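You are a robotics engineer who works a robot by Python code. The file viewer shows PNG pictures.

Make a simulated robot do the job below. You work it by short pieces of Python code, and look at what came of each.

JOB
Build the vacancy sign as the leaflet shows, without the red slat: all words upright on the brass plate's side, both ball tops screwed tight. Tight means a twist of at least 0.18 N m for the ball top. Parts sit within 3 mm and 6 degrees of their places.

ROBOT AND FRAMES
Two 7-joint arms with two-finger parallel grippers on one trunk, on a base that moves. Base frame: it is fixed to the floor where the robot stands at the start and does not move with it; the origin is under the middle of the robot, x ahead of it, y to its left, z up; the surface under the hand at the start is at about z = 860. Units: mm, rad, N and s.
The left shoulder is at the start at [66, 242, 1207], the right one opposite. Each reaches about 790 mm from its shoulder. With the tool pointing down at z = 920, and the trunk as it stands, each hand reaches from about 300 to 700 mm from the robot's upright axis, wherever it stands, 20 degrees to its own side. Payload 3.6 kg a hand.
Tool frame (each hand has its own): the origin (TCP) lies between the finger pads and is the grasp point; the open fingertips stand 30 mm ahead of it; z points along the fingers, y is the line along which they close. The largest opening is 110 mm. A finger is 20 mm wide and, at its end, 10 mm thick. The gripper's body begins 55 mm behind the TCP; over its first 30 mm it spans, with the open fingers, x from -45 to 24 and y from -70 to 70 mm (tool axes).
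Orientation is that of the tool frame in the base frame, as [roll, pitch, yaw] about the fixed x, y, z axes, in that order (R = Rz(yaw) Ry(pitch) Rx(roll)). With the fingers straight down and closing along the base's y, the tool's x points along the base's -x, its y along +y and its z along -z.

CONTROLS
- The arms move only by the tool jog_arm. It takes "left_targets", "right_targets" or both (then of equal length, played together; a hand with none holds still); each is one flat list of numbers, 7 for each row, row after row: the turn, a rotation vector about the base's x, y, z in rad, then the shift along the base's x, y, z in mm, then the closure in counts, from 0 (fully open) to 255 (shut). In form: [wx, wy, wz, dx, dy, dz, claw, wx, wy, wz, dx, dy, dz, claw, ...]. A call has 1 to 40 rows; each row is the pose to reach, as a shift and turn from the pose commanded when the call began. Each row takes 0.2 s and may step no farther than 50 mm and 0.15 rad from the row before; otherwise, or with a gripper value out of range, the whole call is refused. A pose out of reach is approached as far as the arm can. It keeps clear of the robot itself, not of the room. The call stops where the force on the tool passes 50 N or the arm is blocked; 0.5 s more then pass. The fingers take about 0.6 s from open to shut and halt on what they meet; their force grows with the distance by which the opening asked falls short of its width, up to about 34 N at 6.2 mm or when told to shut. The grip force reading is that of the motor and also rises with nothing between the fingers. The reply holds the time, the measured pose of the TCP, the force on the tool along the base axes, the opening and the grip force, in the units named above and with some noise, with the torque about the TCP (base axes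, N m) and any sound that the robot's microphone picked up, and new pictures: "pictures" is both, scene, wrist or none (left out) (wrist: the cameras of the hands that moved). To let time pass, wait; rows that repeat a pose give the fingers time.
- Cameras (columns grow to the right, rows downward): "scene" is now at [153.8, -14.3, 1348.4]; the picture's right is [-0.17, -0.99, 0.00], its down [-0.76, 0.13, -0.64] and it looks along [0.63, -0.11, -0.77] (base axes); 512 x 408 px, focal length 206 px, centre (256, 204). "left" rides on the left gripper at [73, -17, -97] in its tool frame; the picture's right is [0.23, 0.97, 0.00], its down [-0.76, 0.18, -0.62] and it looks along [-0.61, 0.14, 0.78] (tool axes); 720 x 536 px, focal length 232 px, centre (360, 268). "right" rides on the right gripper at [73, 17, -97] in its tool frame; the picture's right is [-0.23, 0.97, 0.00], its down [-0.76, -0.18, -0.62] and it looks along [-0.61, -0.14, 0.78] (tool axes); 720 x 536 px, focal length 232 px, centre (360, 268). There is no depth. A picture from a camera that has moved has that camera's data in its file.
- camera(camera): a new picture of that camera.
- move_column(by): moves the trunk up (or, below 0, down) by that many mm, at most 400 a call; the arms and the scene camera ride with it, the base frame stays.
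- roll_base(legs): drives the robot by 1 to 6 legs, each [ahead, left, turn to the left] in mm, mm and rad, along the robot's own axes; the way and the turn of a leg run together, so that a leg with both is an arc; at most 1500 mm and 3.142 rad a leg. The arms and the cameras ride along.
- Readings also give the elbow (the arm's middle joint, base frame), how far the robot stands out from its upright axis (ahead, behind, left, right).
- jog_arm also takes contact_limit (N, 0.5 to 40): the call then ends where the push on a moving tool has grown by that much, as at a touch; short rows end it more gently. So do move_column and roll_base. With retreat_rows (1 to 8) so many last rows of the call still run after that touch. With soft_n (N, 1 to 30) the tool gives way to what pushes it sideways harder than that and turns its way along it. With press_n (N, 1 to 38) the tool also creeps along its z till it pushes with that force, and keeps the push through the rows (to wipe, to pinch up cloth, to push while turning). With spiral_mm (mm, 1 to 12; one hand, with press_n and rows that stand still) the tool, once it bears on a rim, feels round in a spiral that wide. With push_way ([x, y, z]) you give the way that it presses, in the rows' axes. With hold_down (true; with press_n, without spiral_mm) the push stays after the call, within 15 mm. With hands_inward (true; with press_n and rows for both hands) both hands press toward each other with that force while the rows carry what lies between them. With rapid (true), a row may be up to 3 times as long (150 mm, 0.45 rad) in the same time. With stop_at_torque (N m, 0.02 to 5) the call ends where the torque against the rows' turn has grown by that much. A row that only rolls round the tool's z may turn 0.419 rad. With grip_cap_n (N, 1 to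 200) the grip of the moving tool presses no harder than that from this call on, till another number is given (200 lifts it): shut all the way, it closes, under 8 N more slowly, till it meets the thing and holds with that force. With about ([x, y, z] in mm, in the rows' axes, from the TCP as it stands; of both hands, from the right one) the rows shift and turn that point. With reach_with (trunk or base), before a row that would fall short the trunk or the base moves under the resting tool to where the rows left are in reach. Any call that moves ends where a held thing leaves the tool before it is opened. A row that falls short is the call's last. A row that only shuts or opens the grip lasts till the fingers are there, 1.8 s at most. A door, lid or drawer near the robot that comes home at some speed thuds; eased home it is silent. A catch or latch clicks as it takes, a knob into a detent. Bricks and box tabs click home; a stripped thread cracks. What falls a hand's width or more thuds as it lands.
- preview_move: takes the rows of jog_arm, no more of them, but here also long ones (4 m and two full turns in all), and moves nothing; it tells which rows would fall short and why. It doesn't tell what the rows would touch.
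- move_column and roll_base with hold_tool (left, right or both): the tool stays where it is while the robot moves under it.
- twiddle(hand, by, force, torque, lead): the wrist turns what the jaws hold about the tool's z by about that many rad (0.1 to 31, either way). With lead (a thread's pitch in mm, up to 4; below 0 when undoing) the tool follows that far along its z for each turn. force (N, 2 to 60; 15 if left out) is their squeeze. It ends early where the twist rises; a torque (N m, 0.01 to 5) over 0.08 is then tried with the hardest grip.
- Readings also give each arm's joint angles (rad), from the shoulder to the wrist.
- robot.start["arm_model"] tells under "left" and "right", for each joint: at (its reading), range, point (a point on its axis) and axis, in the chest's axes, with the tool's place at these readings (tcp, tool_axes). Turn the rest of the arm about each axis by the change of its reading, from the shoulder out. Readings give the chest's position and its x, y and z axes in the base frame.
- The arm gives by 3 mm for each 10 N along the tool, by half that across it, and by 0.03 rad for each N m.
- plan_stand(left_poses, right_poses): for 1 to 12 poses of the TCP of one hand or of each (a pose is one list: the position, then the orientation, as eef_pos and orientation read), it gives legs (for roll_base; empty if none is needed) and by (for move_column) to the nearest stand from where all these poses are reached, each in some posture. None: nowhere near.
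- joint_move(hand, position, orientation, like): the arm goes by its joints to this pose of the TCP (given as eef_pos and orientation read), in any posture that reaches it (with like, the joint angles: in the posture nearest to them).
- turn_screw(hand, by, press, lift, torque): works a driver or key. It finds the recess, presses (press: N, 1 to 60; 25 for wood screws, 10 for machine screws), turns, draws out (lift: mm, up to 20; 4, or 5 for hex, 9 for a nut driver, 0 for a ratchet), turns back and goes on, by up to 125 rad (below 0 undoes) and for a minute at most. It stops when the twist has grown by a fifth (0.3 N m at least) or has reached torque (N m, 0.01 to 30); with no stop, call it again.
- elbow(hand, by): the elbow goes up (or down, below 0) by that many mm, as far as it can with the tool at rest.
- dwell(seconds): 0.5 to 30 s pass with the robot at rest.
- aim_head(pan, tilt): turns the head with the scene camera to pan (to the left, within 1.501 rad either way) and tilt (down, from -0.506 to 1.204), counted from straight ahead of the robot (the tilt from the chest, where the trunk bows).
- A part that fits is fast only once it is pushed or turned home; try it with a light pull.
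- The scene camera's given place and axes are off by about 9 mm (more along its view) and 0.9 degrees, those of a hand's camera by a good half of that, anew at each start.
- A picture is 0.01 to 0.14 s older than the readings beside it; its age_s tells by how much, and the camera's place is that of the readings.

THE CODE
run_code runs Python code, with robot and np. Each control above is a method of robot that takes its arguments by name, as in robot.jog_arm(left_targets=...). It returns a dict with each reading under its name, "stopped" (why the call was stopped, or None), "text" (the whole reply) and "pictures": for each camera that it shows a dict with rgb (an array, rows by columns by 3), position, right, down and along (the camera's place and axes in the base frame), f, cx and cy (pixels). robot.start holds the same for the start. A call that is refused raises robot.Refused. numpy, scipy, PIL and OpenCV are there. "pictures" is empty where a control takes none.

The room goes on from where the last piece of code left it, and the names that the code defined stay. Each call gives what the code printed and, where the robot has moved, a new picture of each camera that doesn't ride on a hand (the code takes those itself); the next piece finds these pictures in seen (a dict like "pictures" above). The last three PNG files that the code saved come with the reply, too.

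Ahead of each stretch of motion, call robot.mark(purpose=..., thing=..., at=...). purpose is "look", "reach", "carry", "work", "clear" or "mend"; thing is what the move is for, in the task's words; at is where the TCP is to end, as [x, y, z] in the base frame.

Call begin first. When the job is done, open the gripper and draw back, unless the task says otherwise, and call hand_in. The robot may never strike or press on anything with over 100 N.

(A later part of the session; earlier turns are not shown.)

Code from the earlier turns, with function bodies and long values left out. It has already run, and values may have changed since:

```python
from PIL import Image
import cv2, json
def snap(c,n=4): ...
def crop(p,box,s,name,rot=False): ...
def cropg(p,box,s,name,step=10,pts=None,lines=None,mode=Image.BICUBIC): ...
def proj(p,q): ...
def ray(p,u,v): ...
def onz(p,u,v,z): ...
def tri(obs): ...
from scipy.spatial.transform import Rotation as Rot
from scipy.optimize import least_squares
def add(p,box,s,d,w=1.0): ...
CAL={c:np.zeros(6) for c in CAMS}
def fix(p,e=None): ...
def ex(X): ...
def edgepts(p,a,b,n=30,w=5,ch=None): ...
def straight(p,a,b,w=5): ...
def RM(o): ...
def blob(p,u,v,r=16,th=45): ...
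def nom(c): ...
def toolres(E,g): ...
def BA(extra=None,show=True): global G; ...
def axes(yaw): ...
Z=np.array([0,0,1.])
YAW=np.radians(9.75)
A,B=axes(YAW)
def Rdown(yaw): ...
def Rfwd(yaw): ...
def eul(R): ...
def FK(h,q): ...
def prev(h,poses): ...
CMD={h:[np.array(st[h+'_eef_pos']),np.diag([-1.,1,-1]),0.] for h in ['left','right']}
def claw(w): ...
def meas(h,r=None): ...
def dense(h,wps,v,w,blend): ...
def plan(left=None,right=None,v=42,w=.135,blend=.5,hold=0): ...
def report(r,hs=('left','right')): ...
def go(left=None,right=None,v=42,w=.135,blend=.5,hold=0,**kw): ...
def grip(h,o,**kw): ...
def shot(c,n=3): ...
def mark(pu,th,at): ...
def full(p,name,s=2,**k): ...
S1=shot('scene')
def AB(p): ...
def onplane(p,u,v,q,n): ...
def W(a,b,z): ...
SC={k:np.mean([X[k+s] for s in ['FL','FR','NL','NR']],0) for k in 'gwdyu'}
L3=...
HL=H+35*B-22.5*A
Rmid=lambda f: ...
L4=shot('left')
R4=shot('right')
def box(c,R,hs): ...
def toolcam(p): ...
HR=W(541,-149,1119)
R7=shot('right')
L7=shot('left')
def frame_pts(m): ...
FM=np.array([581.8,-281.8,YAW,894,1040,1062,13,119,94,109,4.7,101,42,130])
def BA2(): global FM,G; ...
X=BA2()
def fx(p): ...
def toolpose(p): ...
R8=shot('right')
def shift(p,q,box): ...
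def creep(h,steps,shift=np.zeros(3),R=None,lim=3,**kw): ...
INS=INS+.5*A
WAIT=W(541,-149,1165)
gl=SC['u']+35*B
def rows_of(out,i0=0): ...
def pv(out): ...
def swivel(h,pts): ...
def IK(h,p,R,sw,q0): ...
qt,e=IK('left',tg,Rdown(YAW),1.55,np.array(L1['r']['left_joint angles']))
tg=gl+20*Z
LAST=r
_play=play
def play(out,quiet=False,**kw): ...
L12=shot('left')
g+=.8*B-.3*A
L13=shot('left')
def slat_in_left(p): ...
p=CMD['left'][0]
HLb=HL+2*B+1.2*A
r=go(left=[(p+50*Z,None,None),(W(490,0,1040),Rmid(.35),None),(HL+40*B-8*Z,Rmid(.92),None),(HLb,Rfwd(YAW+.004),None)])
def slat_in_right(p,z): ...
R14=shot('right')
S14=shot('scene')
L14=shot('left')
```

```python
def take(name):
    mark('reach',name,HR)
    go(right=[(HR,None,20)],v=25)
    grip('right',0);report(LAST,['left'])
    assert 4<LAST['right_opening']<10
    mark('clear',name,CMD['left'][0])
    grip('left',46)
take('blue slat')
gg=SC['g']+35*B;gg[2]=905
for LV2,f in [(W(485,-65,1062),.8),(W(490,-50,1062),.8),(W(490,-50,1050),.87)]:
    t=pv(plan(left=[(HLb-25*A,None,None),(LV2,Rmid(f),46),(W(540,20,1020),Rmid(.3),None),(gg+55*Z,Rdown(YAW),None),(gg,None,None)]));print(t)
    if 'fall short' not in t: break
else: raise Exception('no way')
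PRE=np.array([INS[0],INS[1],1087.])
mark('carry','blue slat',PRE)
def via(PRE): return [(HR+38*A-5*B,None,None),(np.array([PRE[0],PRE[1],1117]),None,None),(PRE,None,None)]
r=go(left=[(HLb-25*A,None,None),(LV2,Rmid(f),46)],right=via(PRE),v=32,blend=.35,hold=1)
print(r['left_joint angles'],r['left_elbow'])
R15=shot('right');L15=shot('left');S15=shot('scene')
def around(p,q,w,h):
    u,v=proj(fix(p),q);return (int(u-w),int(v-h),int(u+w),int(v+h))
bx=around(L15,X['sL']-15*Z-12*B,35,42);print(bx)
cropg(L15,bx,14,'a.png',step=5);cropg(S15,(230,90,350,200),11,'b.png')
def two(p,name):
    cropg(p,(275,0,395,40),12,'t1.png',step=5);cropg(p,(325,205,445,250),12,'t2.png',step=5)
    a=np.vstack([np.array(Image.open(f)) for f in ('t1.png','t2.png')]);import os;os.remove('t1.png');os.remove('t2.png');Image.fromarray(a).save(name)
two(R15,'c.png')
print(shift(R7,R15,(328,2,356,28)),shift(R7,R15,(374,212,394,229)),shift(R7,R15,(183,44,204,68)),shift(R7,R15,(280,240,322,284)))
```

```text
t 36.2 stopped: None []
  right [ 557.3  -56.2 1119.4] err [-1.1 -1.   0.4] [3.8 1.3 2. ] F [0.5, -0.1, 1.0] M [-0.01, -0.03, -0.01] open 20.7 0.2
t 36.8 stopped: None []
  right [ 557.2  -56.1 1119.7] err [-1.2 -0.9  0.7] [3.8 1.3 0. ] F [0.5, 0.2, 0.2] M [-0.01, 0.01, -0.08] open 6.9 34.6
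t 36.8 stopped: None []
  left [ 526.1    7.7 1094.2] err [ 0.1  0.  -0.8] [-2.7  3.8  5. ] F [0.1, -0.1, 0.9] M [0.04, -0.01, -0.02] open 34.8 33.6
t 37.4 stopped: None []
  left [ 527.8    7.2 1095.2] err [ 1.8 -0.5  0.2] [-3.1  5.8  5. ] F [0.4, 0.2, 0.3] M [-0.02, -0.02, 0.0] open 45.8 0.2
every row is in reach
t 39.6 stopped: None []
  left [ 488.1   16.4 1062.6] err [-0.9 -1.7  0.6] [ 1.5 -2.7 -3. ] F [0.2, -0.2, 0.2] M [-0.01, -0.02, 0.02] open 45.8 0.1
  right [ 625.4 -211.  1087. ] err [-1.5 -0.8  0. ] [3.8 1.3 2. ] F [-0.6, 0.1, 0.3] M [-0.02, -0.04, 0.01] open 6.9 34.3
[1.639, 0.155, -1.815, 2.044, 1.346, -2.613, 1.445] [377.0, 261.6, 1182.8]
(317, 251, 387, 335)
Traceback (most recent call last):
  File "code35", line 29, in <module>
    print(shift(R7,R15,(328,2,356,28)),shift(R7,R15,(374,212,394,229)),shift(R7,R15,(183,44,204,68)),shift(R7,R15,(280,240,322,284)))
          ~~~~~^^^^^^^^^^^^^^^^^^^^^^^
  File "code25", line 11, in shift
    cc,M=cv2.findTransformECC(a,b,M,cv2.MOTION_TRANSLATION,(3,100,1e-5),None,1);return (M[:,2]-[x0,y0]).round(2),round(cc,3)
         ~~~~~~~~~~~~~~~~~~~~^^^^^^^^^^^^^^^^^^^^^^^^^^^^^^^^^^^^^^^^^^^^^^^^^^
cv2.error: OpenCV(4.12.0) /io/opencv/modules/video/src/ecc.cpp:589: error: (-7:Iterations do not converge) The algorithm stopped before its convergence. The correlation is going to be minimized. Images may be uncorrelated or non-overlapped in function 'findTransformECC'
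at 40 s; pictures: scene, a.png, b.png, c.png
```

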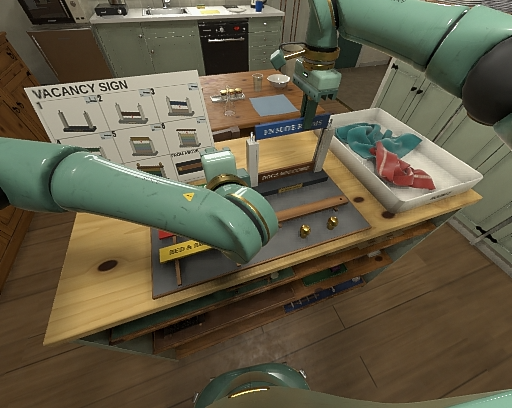

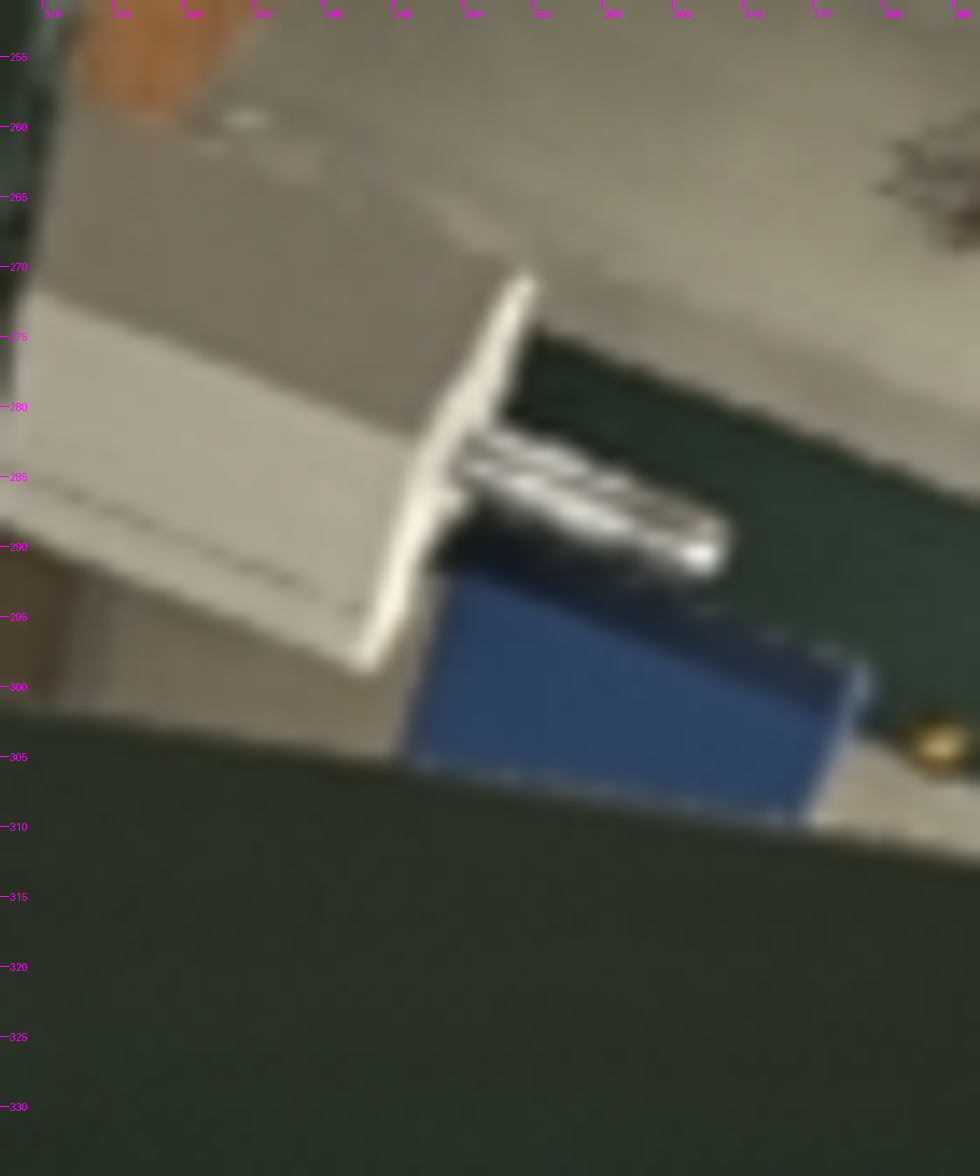

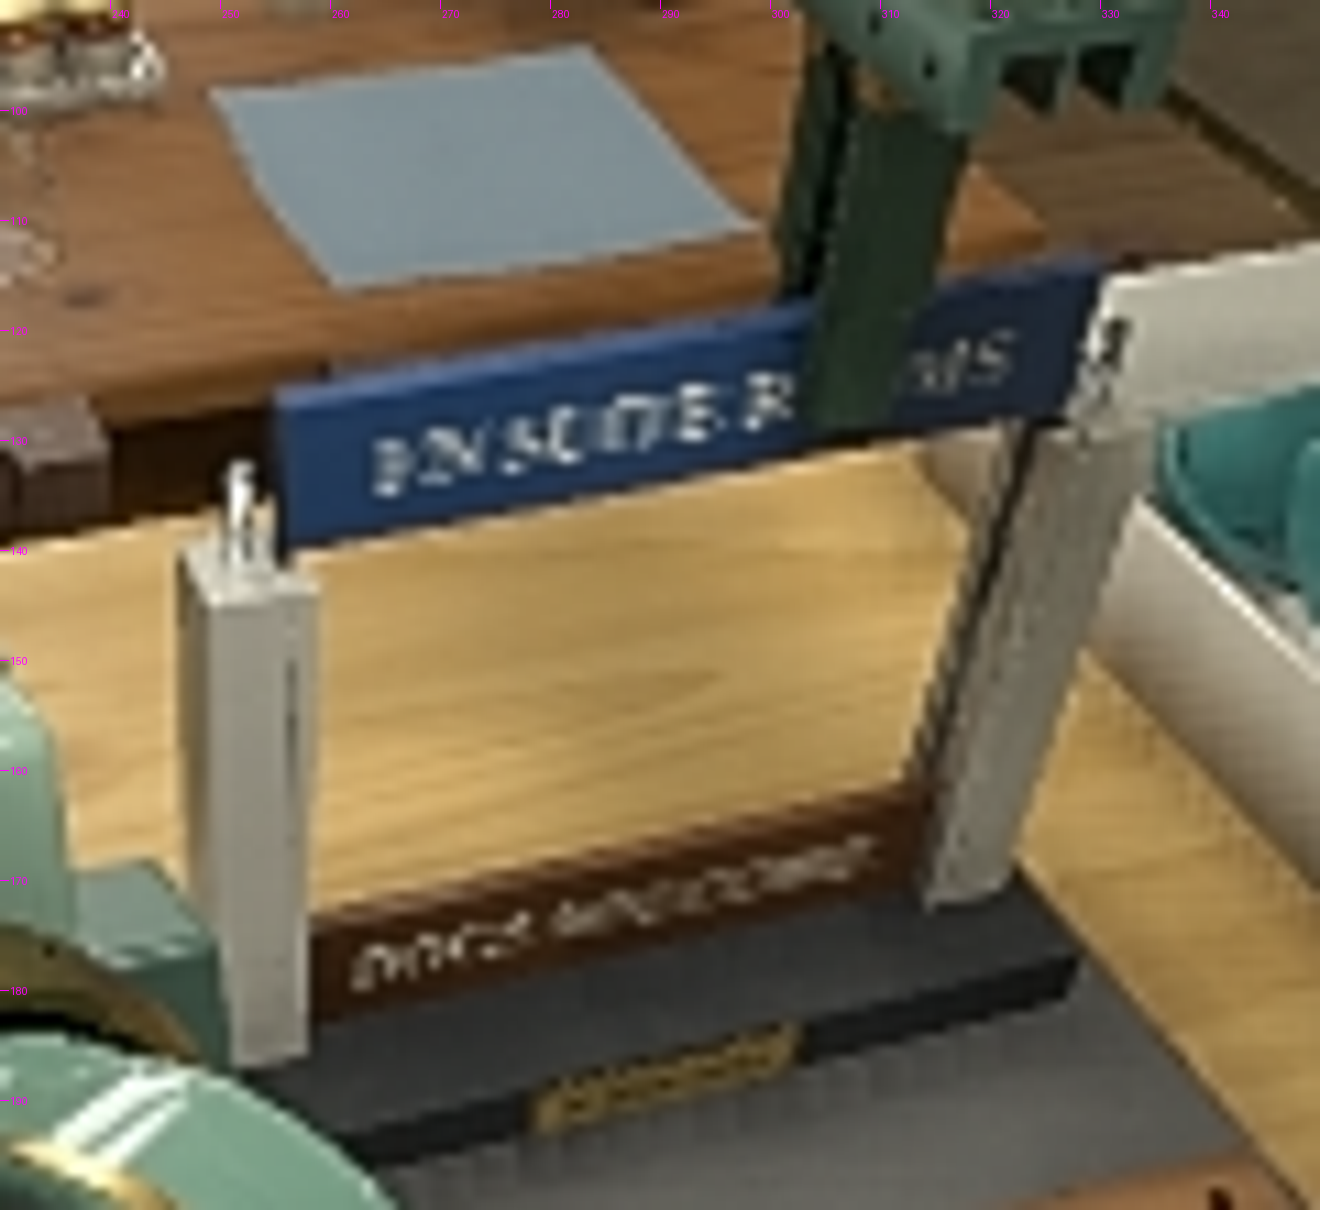

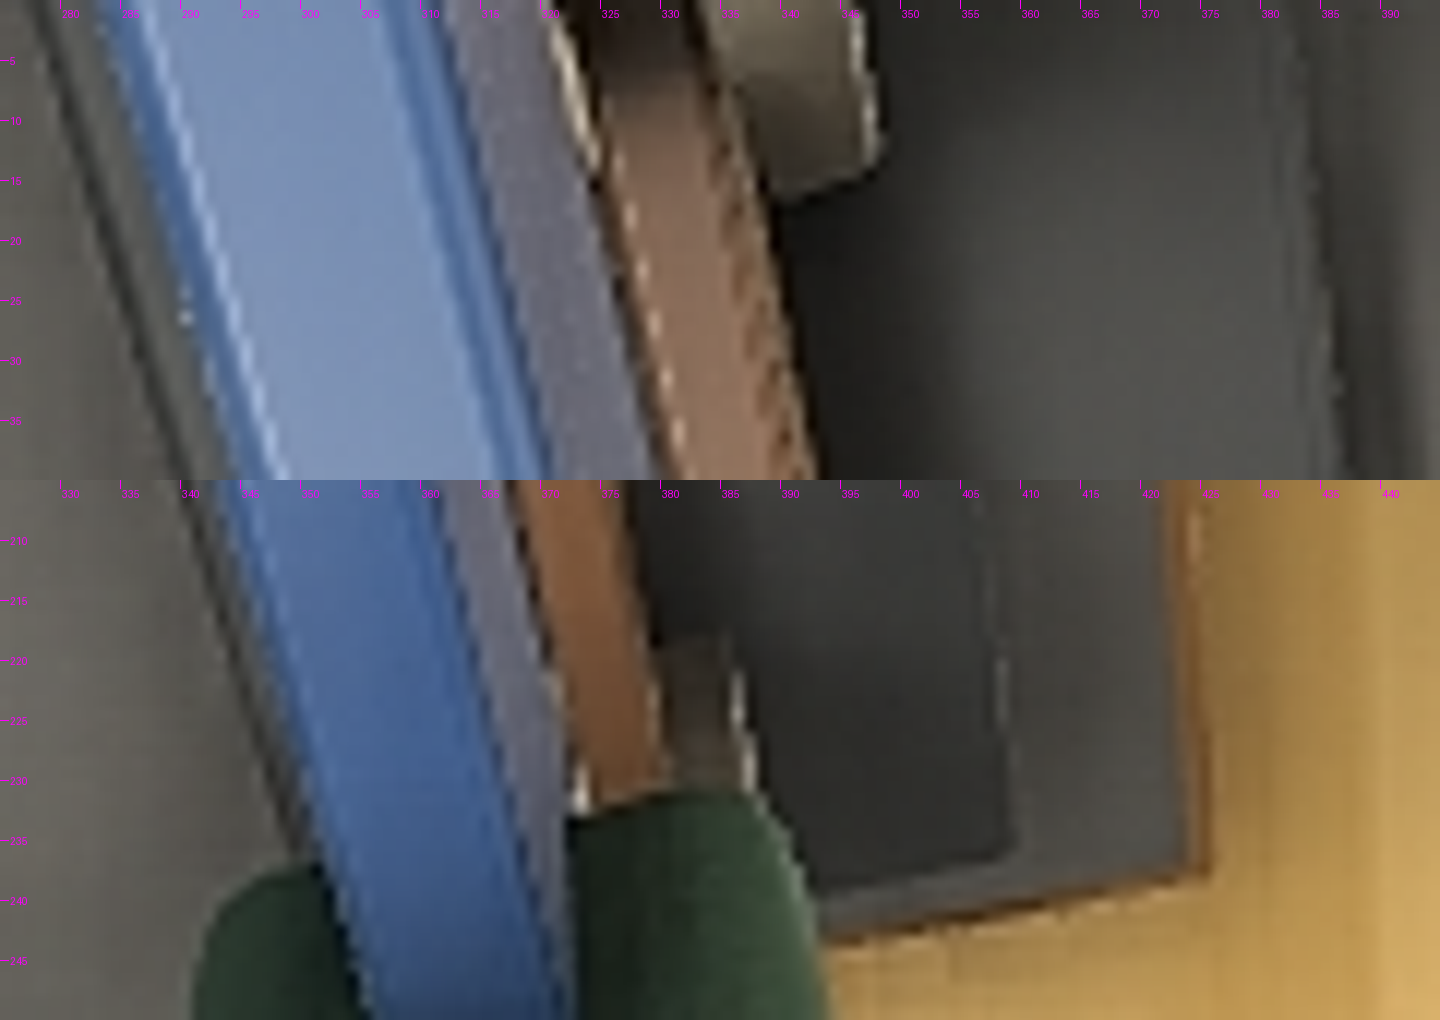

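```python
def locate(p,box,s,d):
    P=np.array([X[k] for k in d]);uv=np.array([[box[0]+x/s,box[1]+y/s] for x,y in d.values()])
    f=lambda de:np.r_[((proj(fix(p,CAL[p['cam']]+de),P).T-uv)/.3).ravel(),de[:3]/.6,de[3:]/.003]
    s_=least_squares(f,np.zeros(6),x_scale=[1,1,1,.003,.003,.003]);p['de']=s_.x;print('loc',(s_.x*[1,1,1,1e3,1e3,1e3]).round(2),(s_.fun[:-6]*.3).round(1))
locate(L15,bx,14,dict(pLFL=(528,270),pLNL=(418,440),pLNR=(362,672),sL=(708,548)))
fa=W(577.7,0,0)
print([AB(onplane(fx(L15),bx[0]+x/14,bx[1]+y/14,fa,A)) for x,y in [(452,572),(835,722)]],'seam',AB(onplane(fx(L15),bx[0]+290/14,bx[1]+583/14,X['pLNL'],A)))
print('brown was',[AB(onplane(fx(L7),335+x/14,230+y/14,fa,A)) for x,y in [(358,553),(722,690)]],AB(onplane(fx(L7),335+195/14,230+552/14,X['pLNL'],A)))
def dark(p,q,r=7):
    u,v=proj(fix(p),q);x0,y0=int(u-r),int(v-r);a=p['rgb'][y0:y0+2*r+1,x0:x0+2*r+1].astype(float).mean(2)
    w=np.clip((a.min()+np.median(a))/2+10-a,0,20);yy,xx=np.mgrid[:a.shape[0],:a.shape[1]];return (x0+.5+(w*xx).sum()/w.sum(),y0+.5+(w*yy).sum()/w.sum())
def relpose(p0,p1):
    # small pose change between two nearly equal views, from table-level features
    g0,g1=[cv2.GaussianBlur(cv2.cvtColor(p['rgb'],cv2.COLOR_RGB2GRAY),(0,0),.8) for p in (p0,p1)]
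    K=['hL','hR','rNL','rFL','rNR','ballL','ballR','knot','mNR'];P=np.array([X[k] for k in K]+[onz(fx(p0),425.7,237.6,872),onz(fx(p0),240,80,881)])
    a=proj(fx(p0),P).T;b0=proj(fix(p1),P).T
    b,stt,_=cv2.calcOpticalFlowPyrLK(g0,g1,(a-.5).astype(np.float32).copy(),(b0-.5).astype(np.float32).copy(),winSize=(17,17),maxLevel=0,flags=cv2.OPTFLOW_USE_INITIAL_FLOW);b=b+.5
    f=lambda de:np.r_[((proj(fix(p1,CAL[p1['cam']]+de),P).T-b)/.15).ravel(),de[:3]/.6,de[3:]/.003]
    s_=least_squares(f,np.zeros(6),x_scale=[1,1,1,.003,.003,.003],loss='soft_l1');p1['de']=s_.x
    t,R=toolpose(p1);print('tool',AB(t),1000*Rot.from_matrix(R@Rdown(FM[2]).T).as_rotvec(),'ends',AB(t+R@[131,.2,42]),AB(t+R@[-68,.2,42]),'res',np.median(np.abs(s_.fun[:-6]))*.15)
for p_ in (R7,R8,R15):
    relpose(R7,dict(p_))
```

```text
loc [-0.17  0.44 -0.1  -2.15 -1.5   0.34] [-0.1 -0.5  0.2  0.4 -0.1 -0.1 -0.1  0.2]
[array([ 577.7, -182.6, 1043.9]), array([ 577.7, -182.1, 1077.7])] seam [ 568.8 -181.9 1032.8]
brown was [array([ 577.7, -182.1, 1047.7]), array([ 577.7, -180.6, 1081.1])] [ 568.8 -181.8 1035.7]
tool [ 581.7 -312.8 1089.3] [ 2.665  1.218 -1.622] ends [ 582.  -181.7 1047.7] [ 581.7 -380.7 1047.1] res 0.0025890132769887946
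tool [ 581.4 -313.4 1072.7] [ 2.69   0.829 -2.527] ends [ 581.8 -182.2 1031.1] [ 581.4 -381.2 1030.5] res 0.15075056316079838
tool [ 581.3 -313.9 1088.3] [ 3.403  1.091 -0.478] ends [ 581.5 -182.8 1046.7] [ 581.5 -381.8 1046. ] res 0.19204831591588348
at 40 s; pictures: none, as the robot has not moved
```

```python
def insert(name,shift_,zseat,left=None):
    p=CMD['right'][0]+shift_
    mark('carry',name,[p[0],p[1],zseat])
    r=creep('right',[1.5,1.5,1.5,1.5,2,4],shift=shift_,lim=3.5)
    if r['stopped']: return False
    p=CMD['right'][0].copy();p[2]=zseat+4
    r=go(left=left,right=[(p,None,None)],v=35 if left else 12,blend=.4)
    if r['stopped'] or np.linalg.norm(r['right_wrist_force'])>5: return False
    r=creep('right',[1.5]*6,lim=4)
    return bool(r['stopped'])
def check(S):
    for b_ in [(243,128,262,150),(274,180,306,196),(318,170,334,186),(350,192,368,207)]:
        try: print(shift(S1,S,b_),end=' ')
        except Exception: print('--',end=' ')
    print()
ok=insert('blue slat',-.2*B+.1*A,974.5,left=[(W(540,20,1020),Rmid(.3),None),(gg+70*Z,Rdown(YAW),None),(gg+35*Z,None,None)]);print(ok)
S16=shot('scene');L16=shot('left');check(S16)
cropg(S16,(230,90,350,200),8,'b.png');full(L16,'a.png',pts=X.values())
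```

```text
t 41.2 stopped: None []
  right [ 626.7 -212.  1075.3] err [-0.4 -1.7  0.3] [3.8 1.3 2. ] F [0.5, -1.0, 0.3] M [-0.01, -0.01, -0.01] open 6.9 34.0
t 44.2 stopped: None []
  left [603.3 140.  938.6] err [-0.2  0.3 -1.4] [-0.8  4.5  2. ] F [-0.4, 0.7, -0.9] M [0.0, 0.01, 0.01] open 45.8 0.1
  right [ 627.4 -211.4  978.7] err [ 0.3 -1.1  0.2] [3.8 1.3 0. ] F [0.8, -2.2, -0.2] M [0.01, -0.06, -0.01] open 6.9 34.1
t 45.8 stopped: stopped in row 6 (right hand): the force on the tool changed by as much as was asked; the commanded pose now lies on the row's line, as far along as the tool got []
  right [ 626.8 -211.2  974.9] err [-0.3 -0.9  0. ] [4.8 1.4 2. ] F [0.5, -1.2, -0.6] M [0.01, -0.03, 0.01] open 6.9 33.8
True
(array([-0.22,  0.39]), 0.925) -- (array([-0.06, -0.08]), 0.975) (array([-0.06,  0.05]), 0.985)
at 46 s; pictures: scene, b.png, a.png
```

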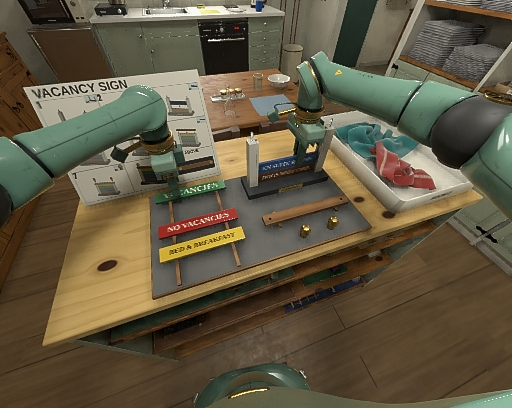

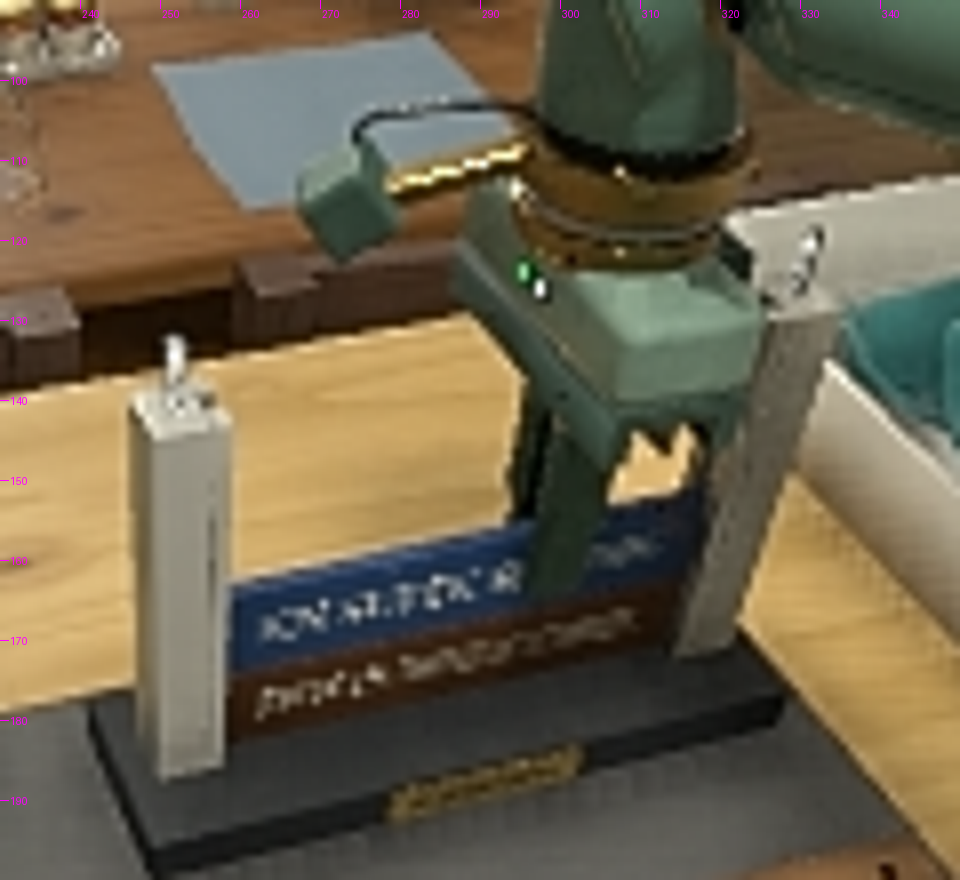

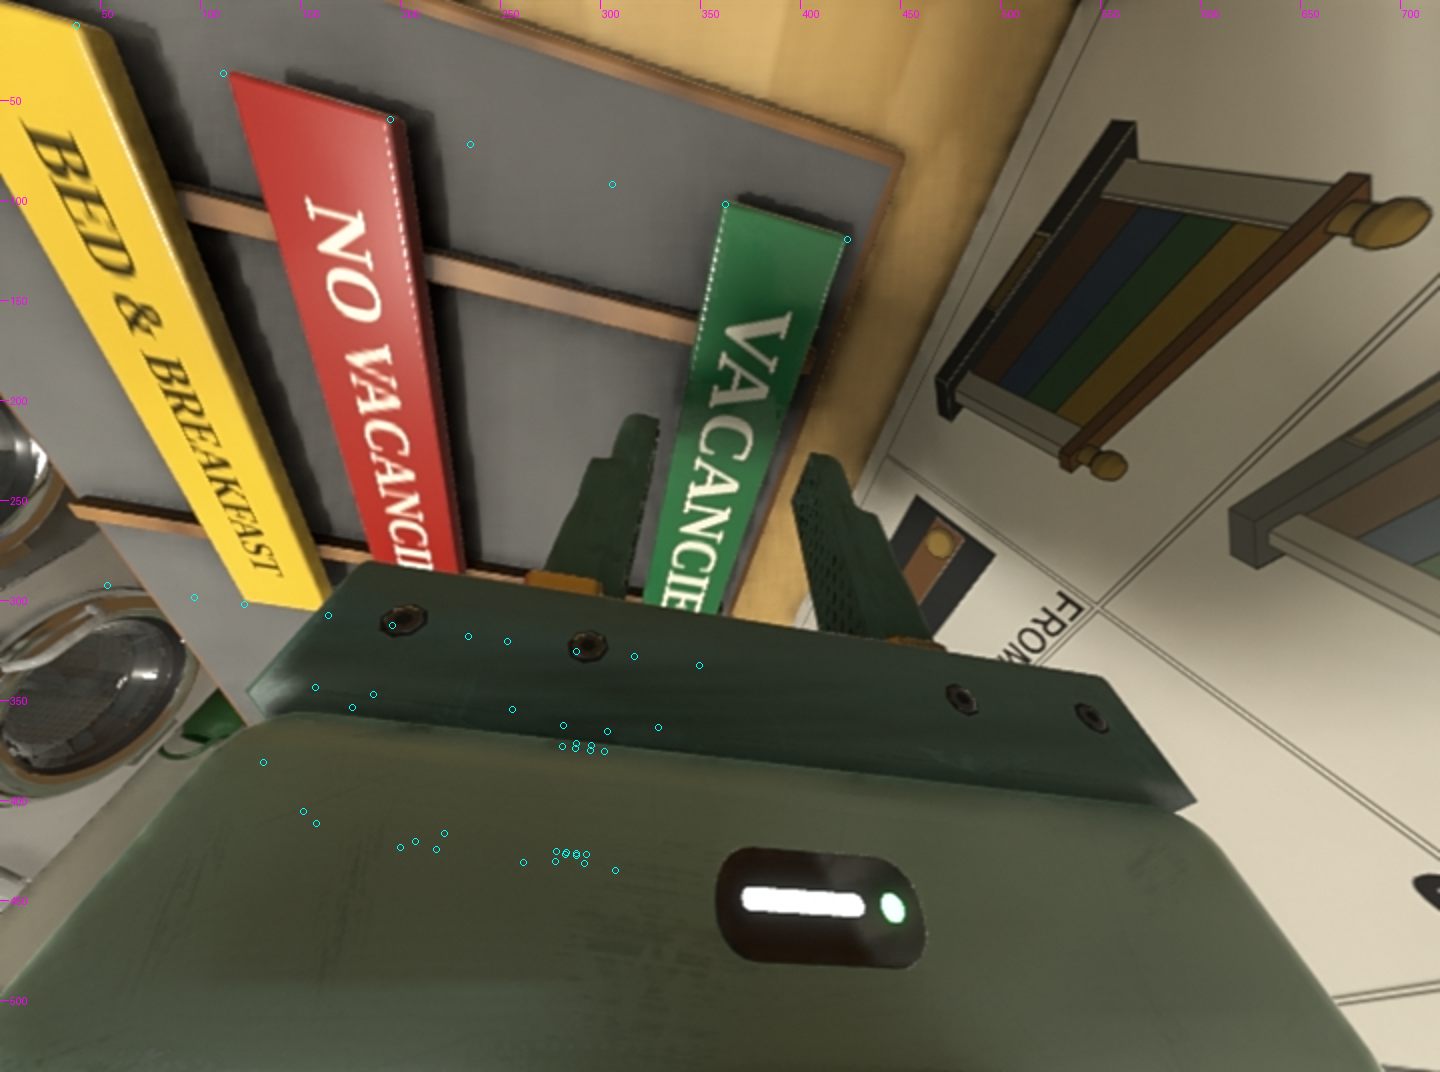

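```python
def next_slat(prev_,name,g):
    mark('clear',prev_,WAIT);grip('right',24)
    p=CMD['right'][0].copy();p[2]=1135
    mark('reach',name,g)
    r=go(left=[(g,None,None)],right=[(p,None,None),(WAIT,None,None)],blend=.4)
    assert r['stopped'] is None and np.linalg.norm(r['left_wrist_force'])<3
    grip('left',0);assert 33<LAST['left_opening']<37
    L=shot('left');s=slat_in_left(L);print(s);assert abs(s[0]-65.5)<4
    HLb=HL+(65.5-s[0])*B+(905.6-meas('left')[0][2])*A*.8+.4*Z
    p=CMD['left'][0];mark('carry',name,HLb)
    wp=[(p+50*Z,None,None),(W(490,0,1040),Rmid(.35),None)] if p@A<500 else [(p+55*Z-5*A,None,None),(W(545,20,1030),Rmid(.3),None)]
    r=go(left=wp+[(HL+40*B-8*Z,Rmid(.92),None),(HLb,Rfwd(YAW+.003),None)])
    print(r['left_joint angles'],r['left_elbow'])
    R=shot('right');S=shot('scene');print(slat_in_right(R,52));check(S)
    cropg(R,(280,0,440,320),3,'a.png');cropg(S,(170,105,350,200),7,'b.png')
    return HLb
HLb=next_slat('blue slat','green slat',gg+.5*Z)
```

```text
t 46.5 stopped: None []
  right [ 626.9 -210.7  974.5] err [-0.2 -0.4 -0.4] [4.5 3.4 2. ] F [0.1, 0.4, -0.2] M [0.02, 0.0, 0.0] open 23.8 0.0
t 49.1 stopped: None []
  left [603.8 140.4 906.6] err [0.3 0.7 1.1] [-0.6  3.5  4. ] F [0.1, -0.2, 0.0] M [0.03, -0.02, 0.04] open 45.8 0.0
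  right [ 556.7  -55.1 1163.9] err [-1.7  0.1 -1.1] [3.8 1.3 0. ] F [0.8, 0.1, 0.8] M [-0.01, -0.01, 0.0] open 23.8 0.0
t 49.6 stopped: None []
  left [603.9 140.9 907. ] err [0.4 1.2 1.5] [-0.6  3.5  4. ] F [-0.9, 0.3, -0.1] M [0.02, 0.01, 0.02] open 34.8 34.3
[ 63.261 -16.723  18.181]
t 53.0 stopped: None []
  left [ 524.3    7.4 1095.7] err [ 0.6 -0.1  0.3] [-8.3  6.9  2. ] F [-0.3, -0.2, -0.4] M [0.01, 0.02, 0.04] open 34.8 34.5
[1.569, 0.129, -1.813, 1.904, 0.956, -2.609, 1.299] [374.5, 253.4, 1159.8]
[array([92.856, -4.514, 52.   ]), array([28.769, -3.594, 52.   ]), array([-41.986,  -3.357,  52.   ]), array([-67.372,  -0.021,  52.   ])]
(array([0.34, 3.17]), 0.733) (array([0.75, 0.07]), 0.237) (array([-0.34,  0.19]), 0.993) (array([-0.32,  0.18]), 0.993)
at 53 s; pictures: scene, a.png, b.png
```

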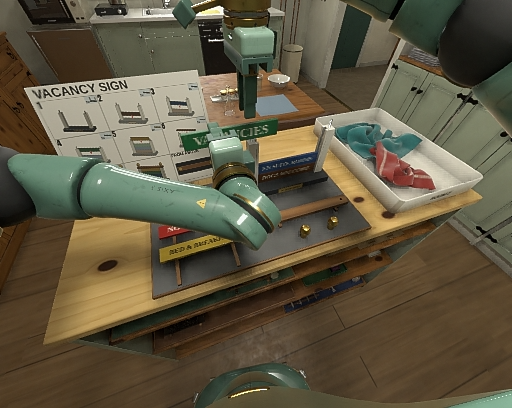

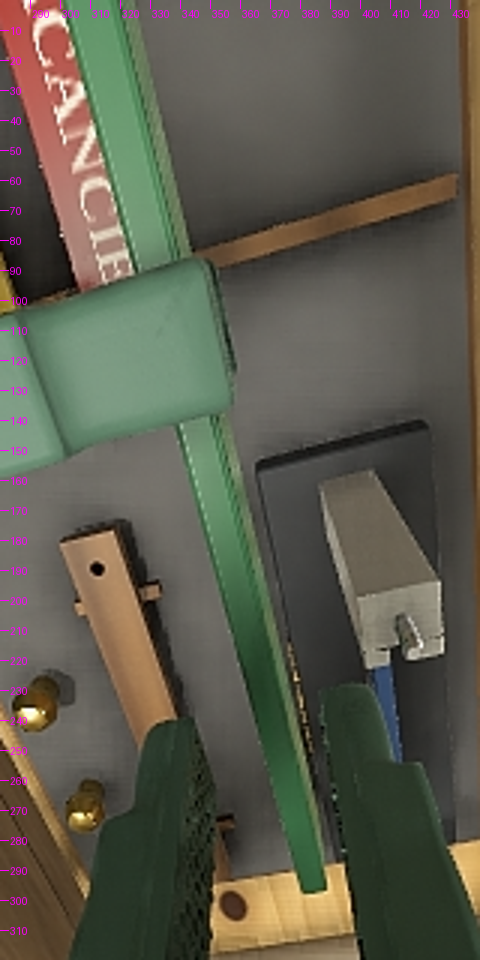

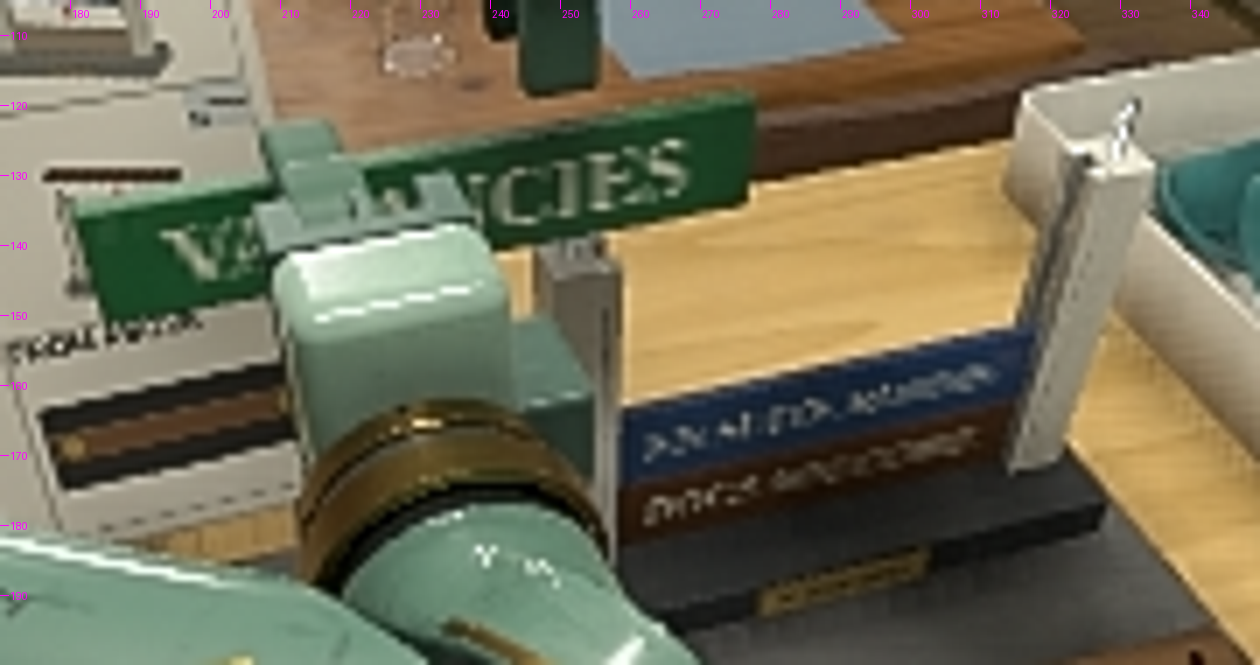

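```python
take('green slat')
gy=SC['y']+35*B;gy[2]=905
for LV2,f in [(W(485,-65,1062),.8),(W(490,-65,1058),.85),(W(490,-65,1050),.9)]:
    wy=[(W(480,20,1010),Rmid(.3),None),(gy+60*Z,Rdown(YAW),None),(gy+35*Z,None,None)]
    t=pv(plan(left=[(HLb-25*A,None,None),(LV2,Rmid(f),46)]+wy+[(gy,None,None)]));print(t)
    if 'fall short' not in t: break
else: raise Exception('no way')
PRE=np.array([INS[0],INS[1],1087.])-.5*B+.1*A
mark('carry','green slat',PRE)
r=go(left=[(HLb-25*A,None,None),(LV2,Rmid(f),46)],right=via(PRE),v=32,blend=.35,hold=1)
print(r['left_joint angles'],r['left_elbow'])
R17=shot('right');L17=shot('left');S17=shot('scene')
bx=around(L17,X['sL']-15*Z-12*B,38,30);print(bx)
cropg(L17,bx,14,'a.png',step=5);cropg(S17,(230,90,350,200),11,'b.png');two(R17,'c.png')
relpose(R7,R17)
```

```text
t 54.0 stopped: None []
  right [ 557.4  -56.4 1117.5] err [-1.  -1.2 -1.5] [3.5 3.2 2. ] F [0.6, -0.4, 0.6] M [-0.02, -0.02, 0.02] open 20.9 0.0
t 54.6 stopped: None []
  right [ 557.   -56.4 1117.9] err [-1.4 -1.2 -1.1] [3.5 3.2 2. ] F [0.0, -0.7, -0.8] M [-0.04, 0.02, 0.06] open 6.9 33.9
t 54.6 stopped: None []
  left [ 524.3    7.8 1095.6] err [0.6 0.3 0.2] [-8.7  8.8  1. ] F [-0.2, 0.0, -0.1] M [-0.01, -0.01, -0.05] open 34.8 34.1
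t 55.4 stopped: None []
  left [ 522.9    7.5 1095.7] err [-0.8 -0.   0.3] [-5.7  3.3  2. ] F [0.0, 0.8, 1.0] M [-0.01, 0.0, -0.03] open 45.7 0.0
every row is in reach
t 57.7 stopped: None []
  left [ 487.6   17.8 1062.8] err [-1.4 -0.3  0.8] [-2.  -0.3  0. ] F [-0.6, 0.4, 1.1] M [0.01, -0.01, -0.02] open 45.7 0.0
  right [ 627.9 -210.8 1086.6] err [ 0.8 -0.2 -0.4] [ 4.2 -0.9  2. ] F [-0.2, -0.5, 0.3] M [-0.01, -0.04, 0.01] open 6.9 34.2
[1.407, 0.192, -1.611, 2.049, 1.19, -2.716, 1.265] [365.6, 274.5, 1116.1]
(314, 264, 390, 324)
tool [ 581.3 -314.8 1087.4] [ 3.594 -0.535 -0.709] ends [ 581.6 -183.7 1045.9] [ 581.6 -382.7 1045.2] res 0.0861301655881448
at 58 s; pictures: scene, a.png, b.png, c.png
```

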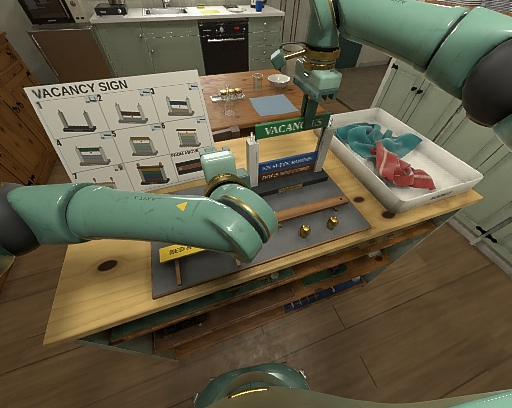

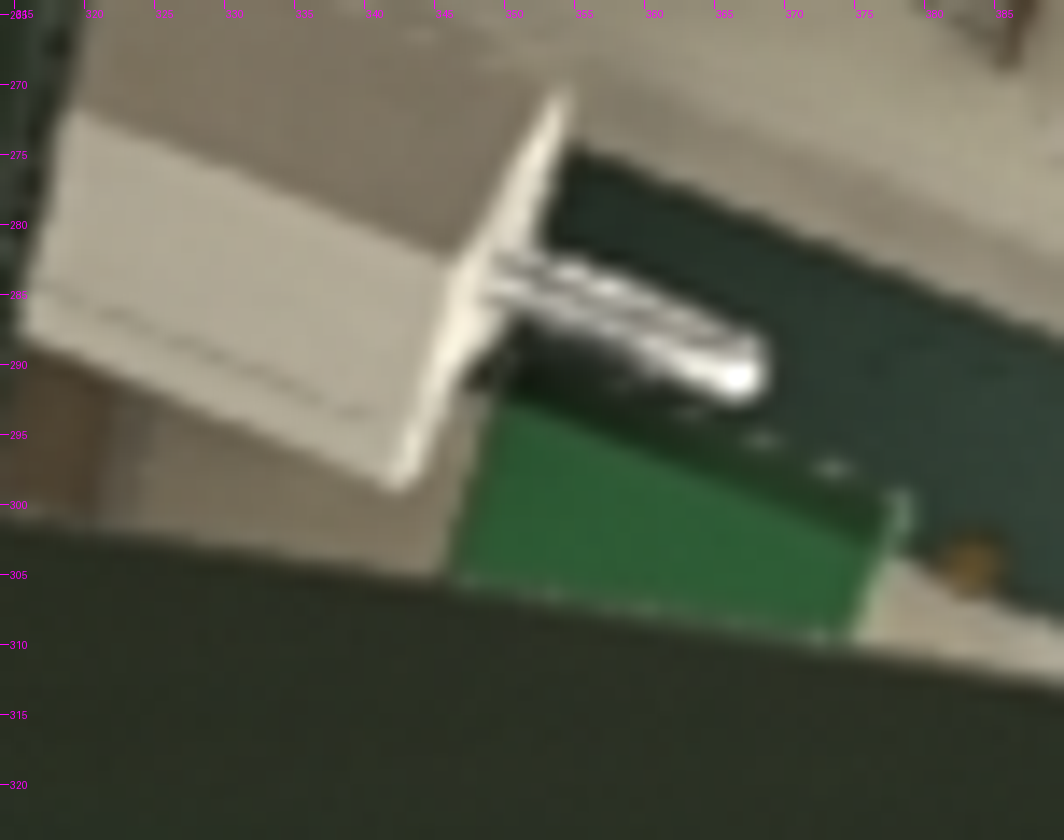

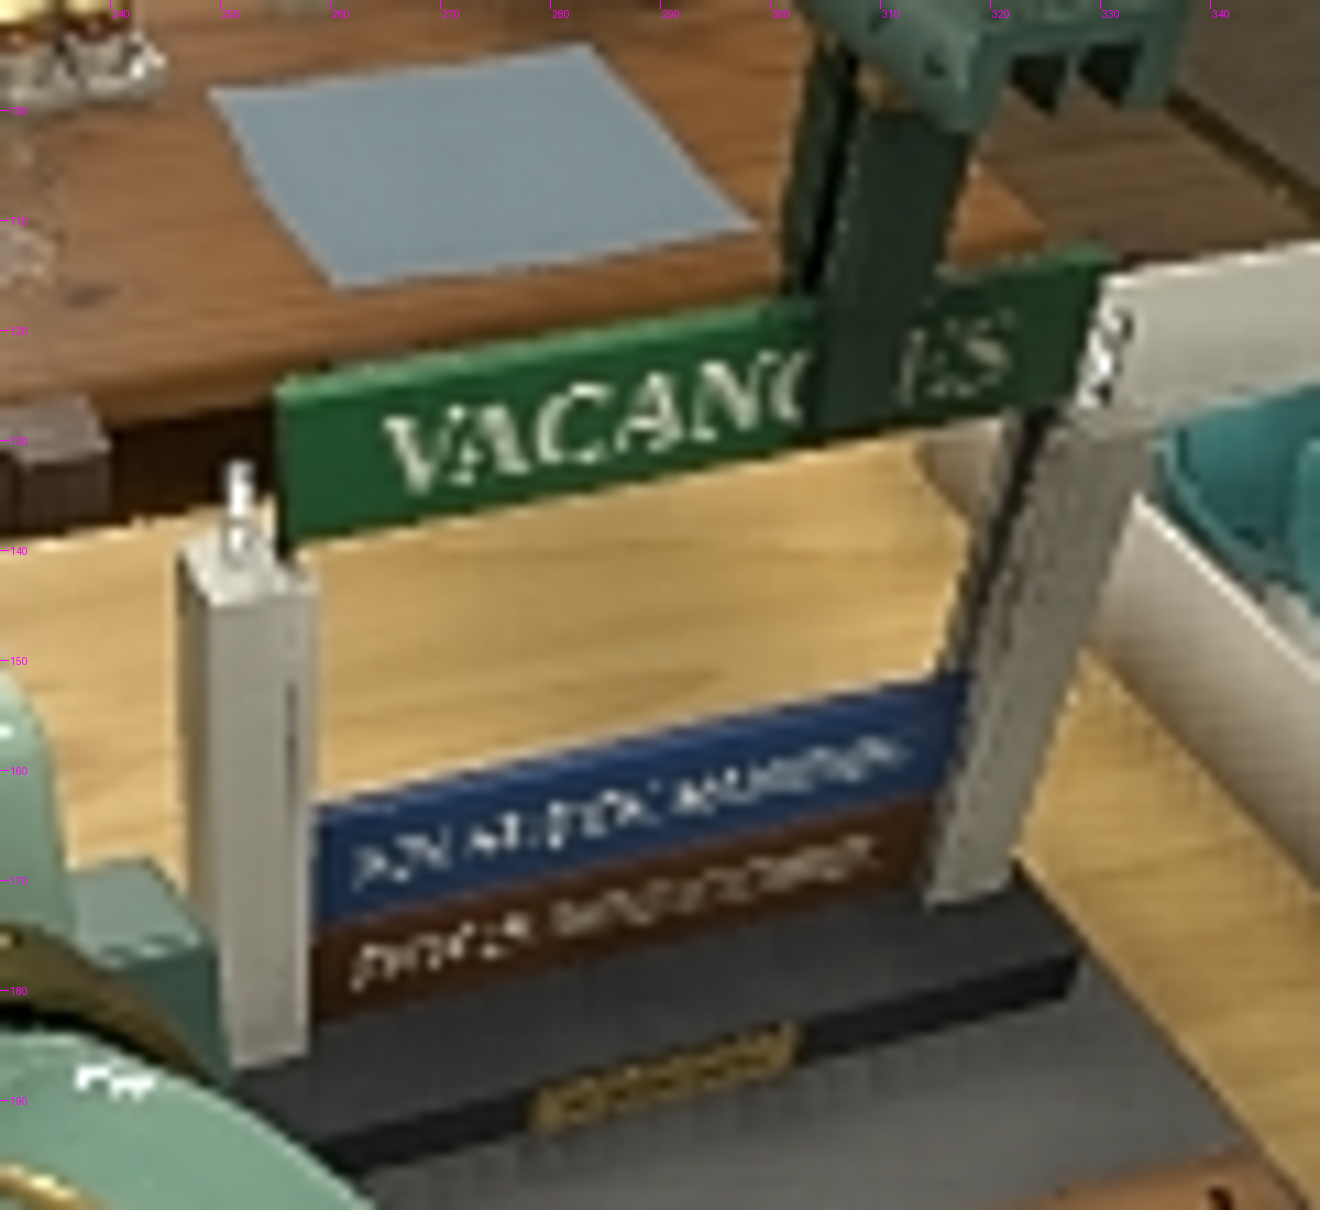

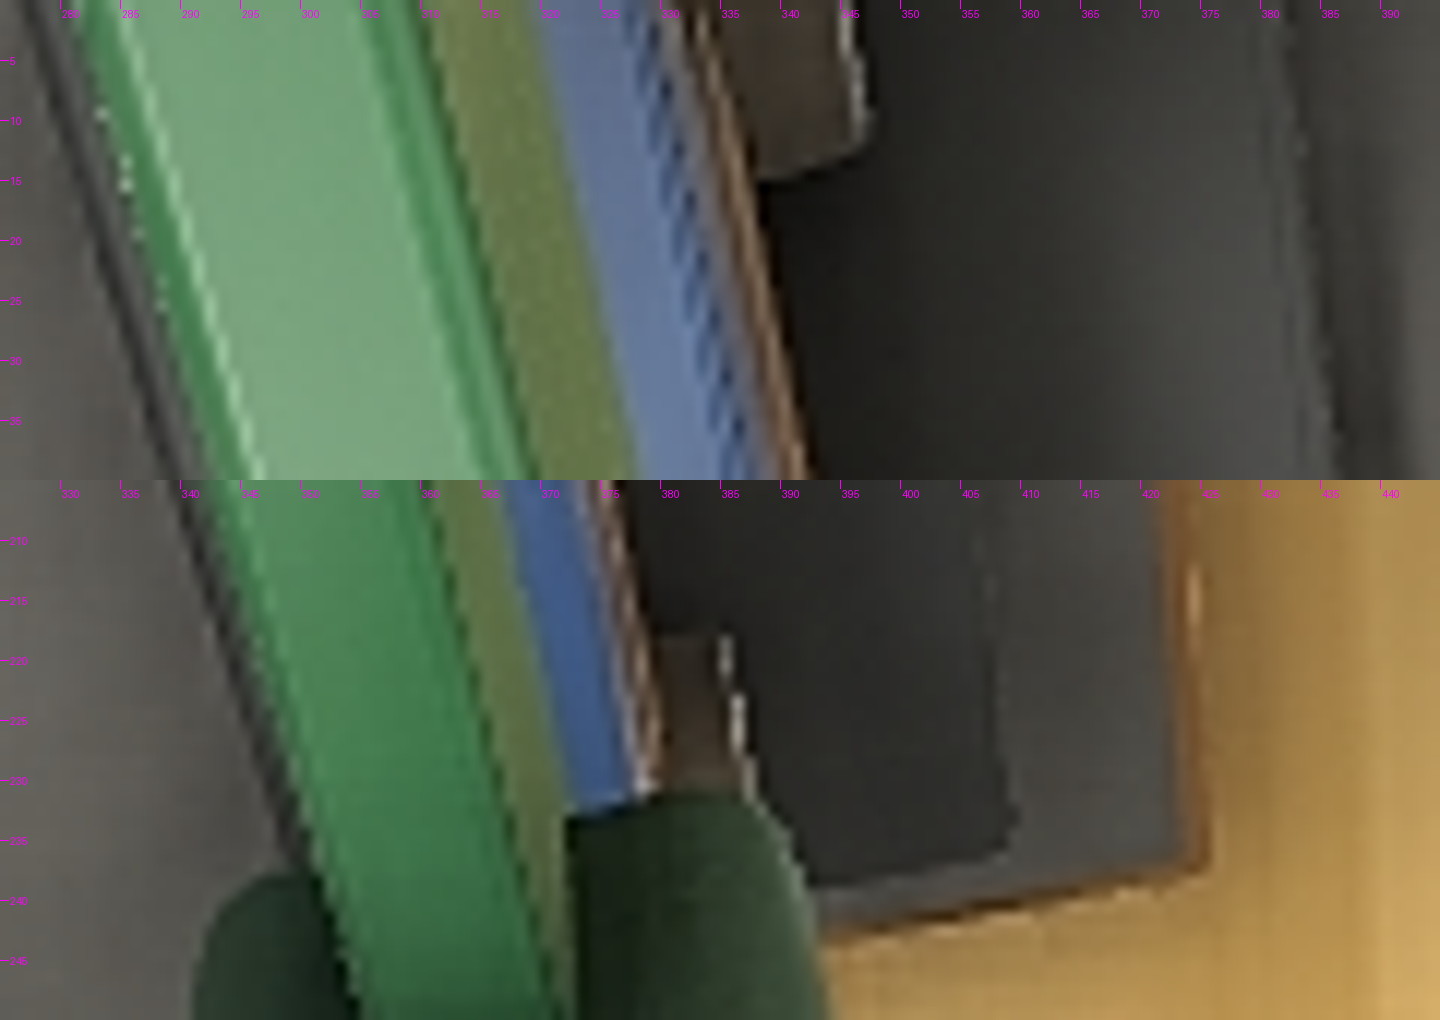

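```python
locate(L17,bx,14,dict(pLFL=(563,88),pLNL=(455,257),pLNR=(397,492),sL=(745,368)))
e=[AB(onplane(fx(L17),bx[0]+x/14,bx[1]+y/14,fa,A)) for x,y in [(497,397),(884,550)]];print(e)
dB=np.clip(-183.0-(e[0][1]+e[1][1])/2,-1,1);print(dB)
print(pv(plan(left=wy)));assert 'fall short' not in pv(plan(left=wy))
ok=insert('green slat',dB*B+.15*A,1009.3,left=wy);print(ok)
S18=shot('scene');L18=shot('left');check(S18);print(LAST['left_joint angles'],LAST['left_elbow'])
cropg(S18,(230,90,350,200),8,'b.png');full(L18,'a.png',1.5,pts=X.values())
```

```text
loc [-0.07  0.78 -0.04 -4.14 -0.76  0.24] [ 0.  -0.4  0.2  0.6 -0.  -0.2 -0.2  0.2]
[array([ 577.7, -182.9, 1044.8]), array([ 577.7, -182.5, 1079.1])]
-0.30000000000001137
every row is in reach
t 59.2 stopped: None []
  right [ 626.1 -211.4 1073.9] err [-1.2 -0.5 -1.1] [3.8 1.3 2. ] F [-0.5, -0.8, 0.8] M [-0.03, -0.01, -0.02] open 6.9 33.9
t 62.1 stopped: None []
  left [422.6 104.9 942.1] err [-1.5 -0.7  2.1] [-4.2  7.   1. ] F [0.3, -0.2, -0.7] M [0.03, 0.02, -0.02] open 45.7 0.0
  right [ 625.9 -211.5 1013.1] err [-1.4 -0.6 -0.2] [ 4.2 -0.9  2. ] F [-0.4, -0.5, -0.9] M [-0.03, 0.02, -0.04] open 6.9 34.0
t 63.7 stopped: stopped in row 5 (right hand): the force on the tool changed by as much as was asked; the commanded pose now lies on the row's line, as far along as the tool got []
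  right [ 626.8 -211.4 1009.8] err [-0.5 -0.5  0.6] [ 5.2 -0.7 -1. ] F [0.5, -0.8, 2.1] M [0.14, 0.0, -0.05] open 6.9 34.4
True
(array([-0.36,  0.44]), 0.91) (array([-0.26, -0.53]), 0.435) (array([-0.15, -0.08]), 0.982) (array([-0.24,  0.07]), 0.982) 
[1.232, 0.529, -1.265, 1.932, 1.986, -2.187, 0.677] [324.5, 372.5, 1085.4]
at 64 s; pictures: scene, b.png, a.png
```

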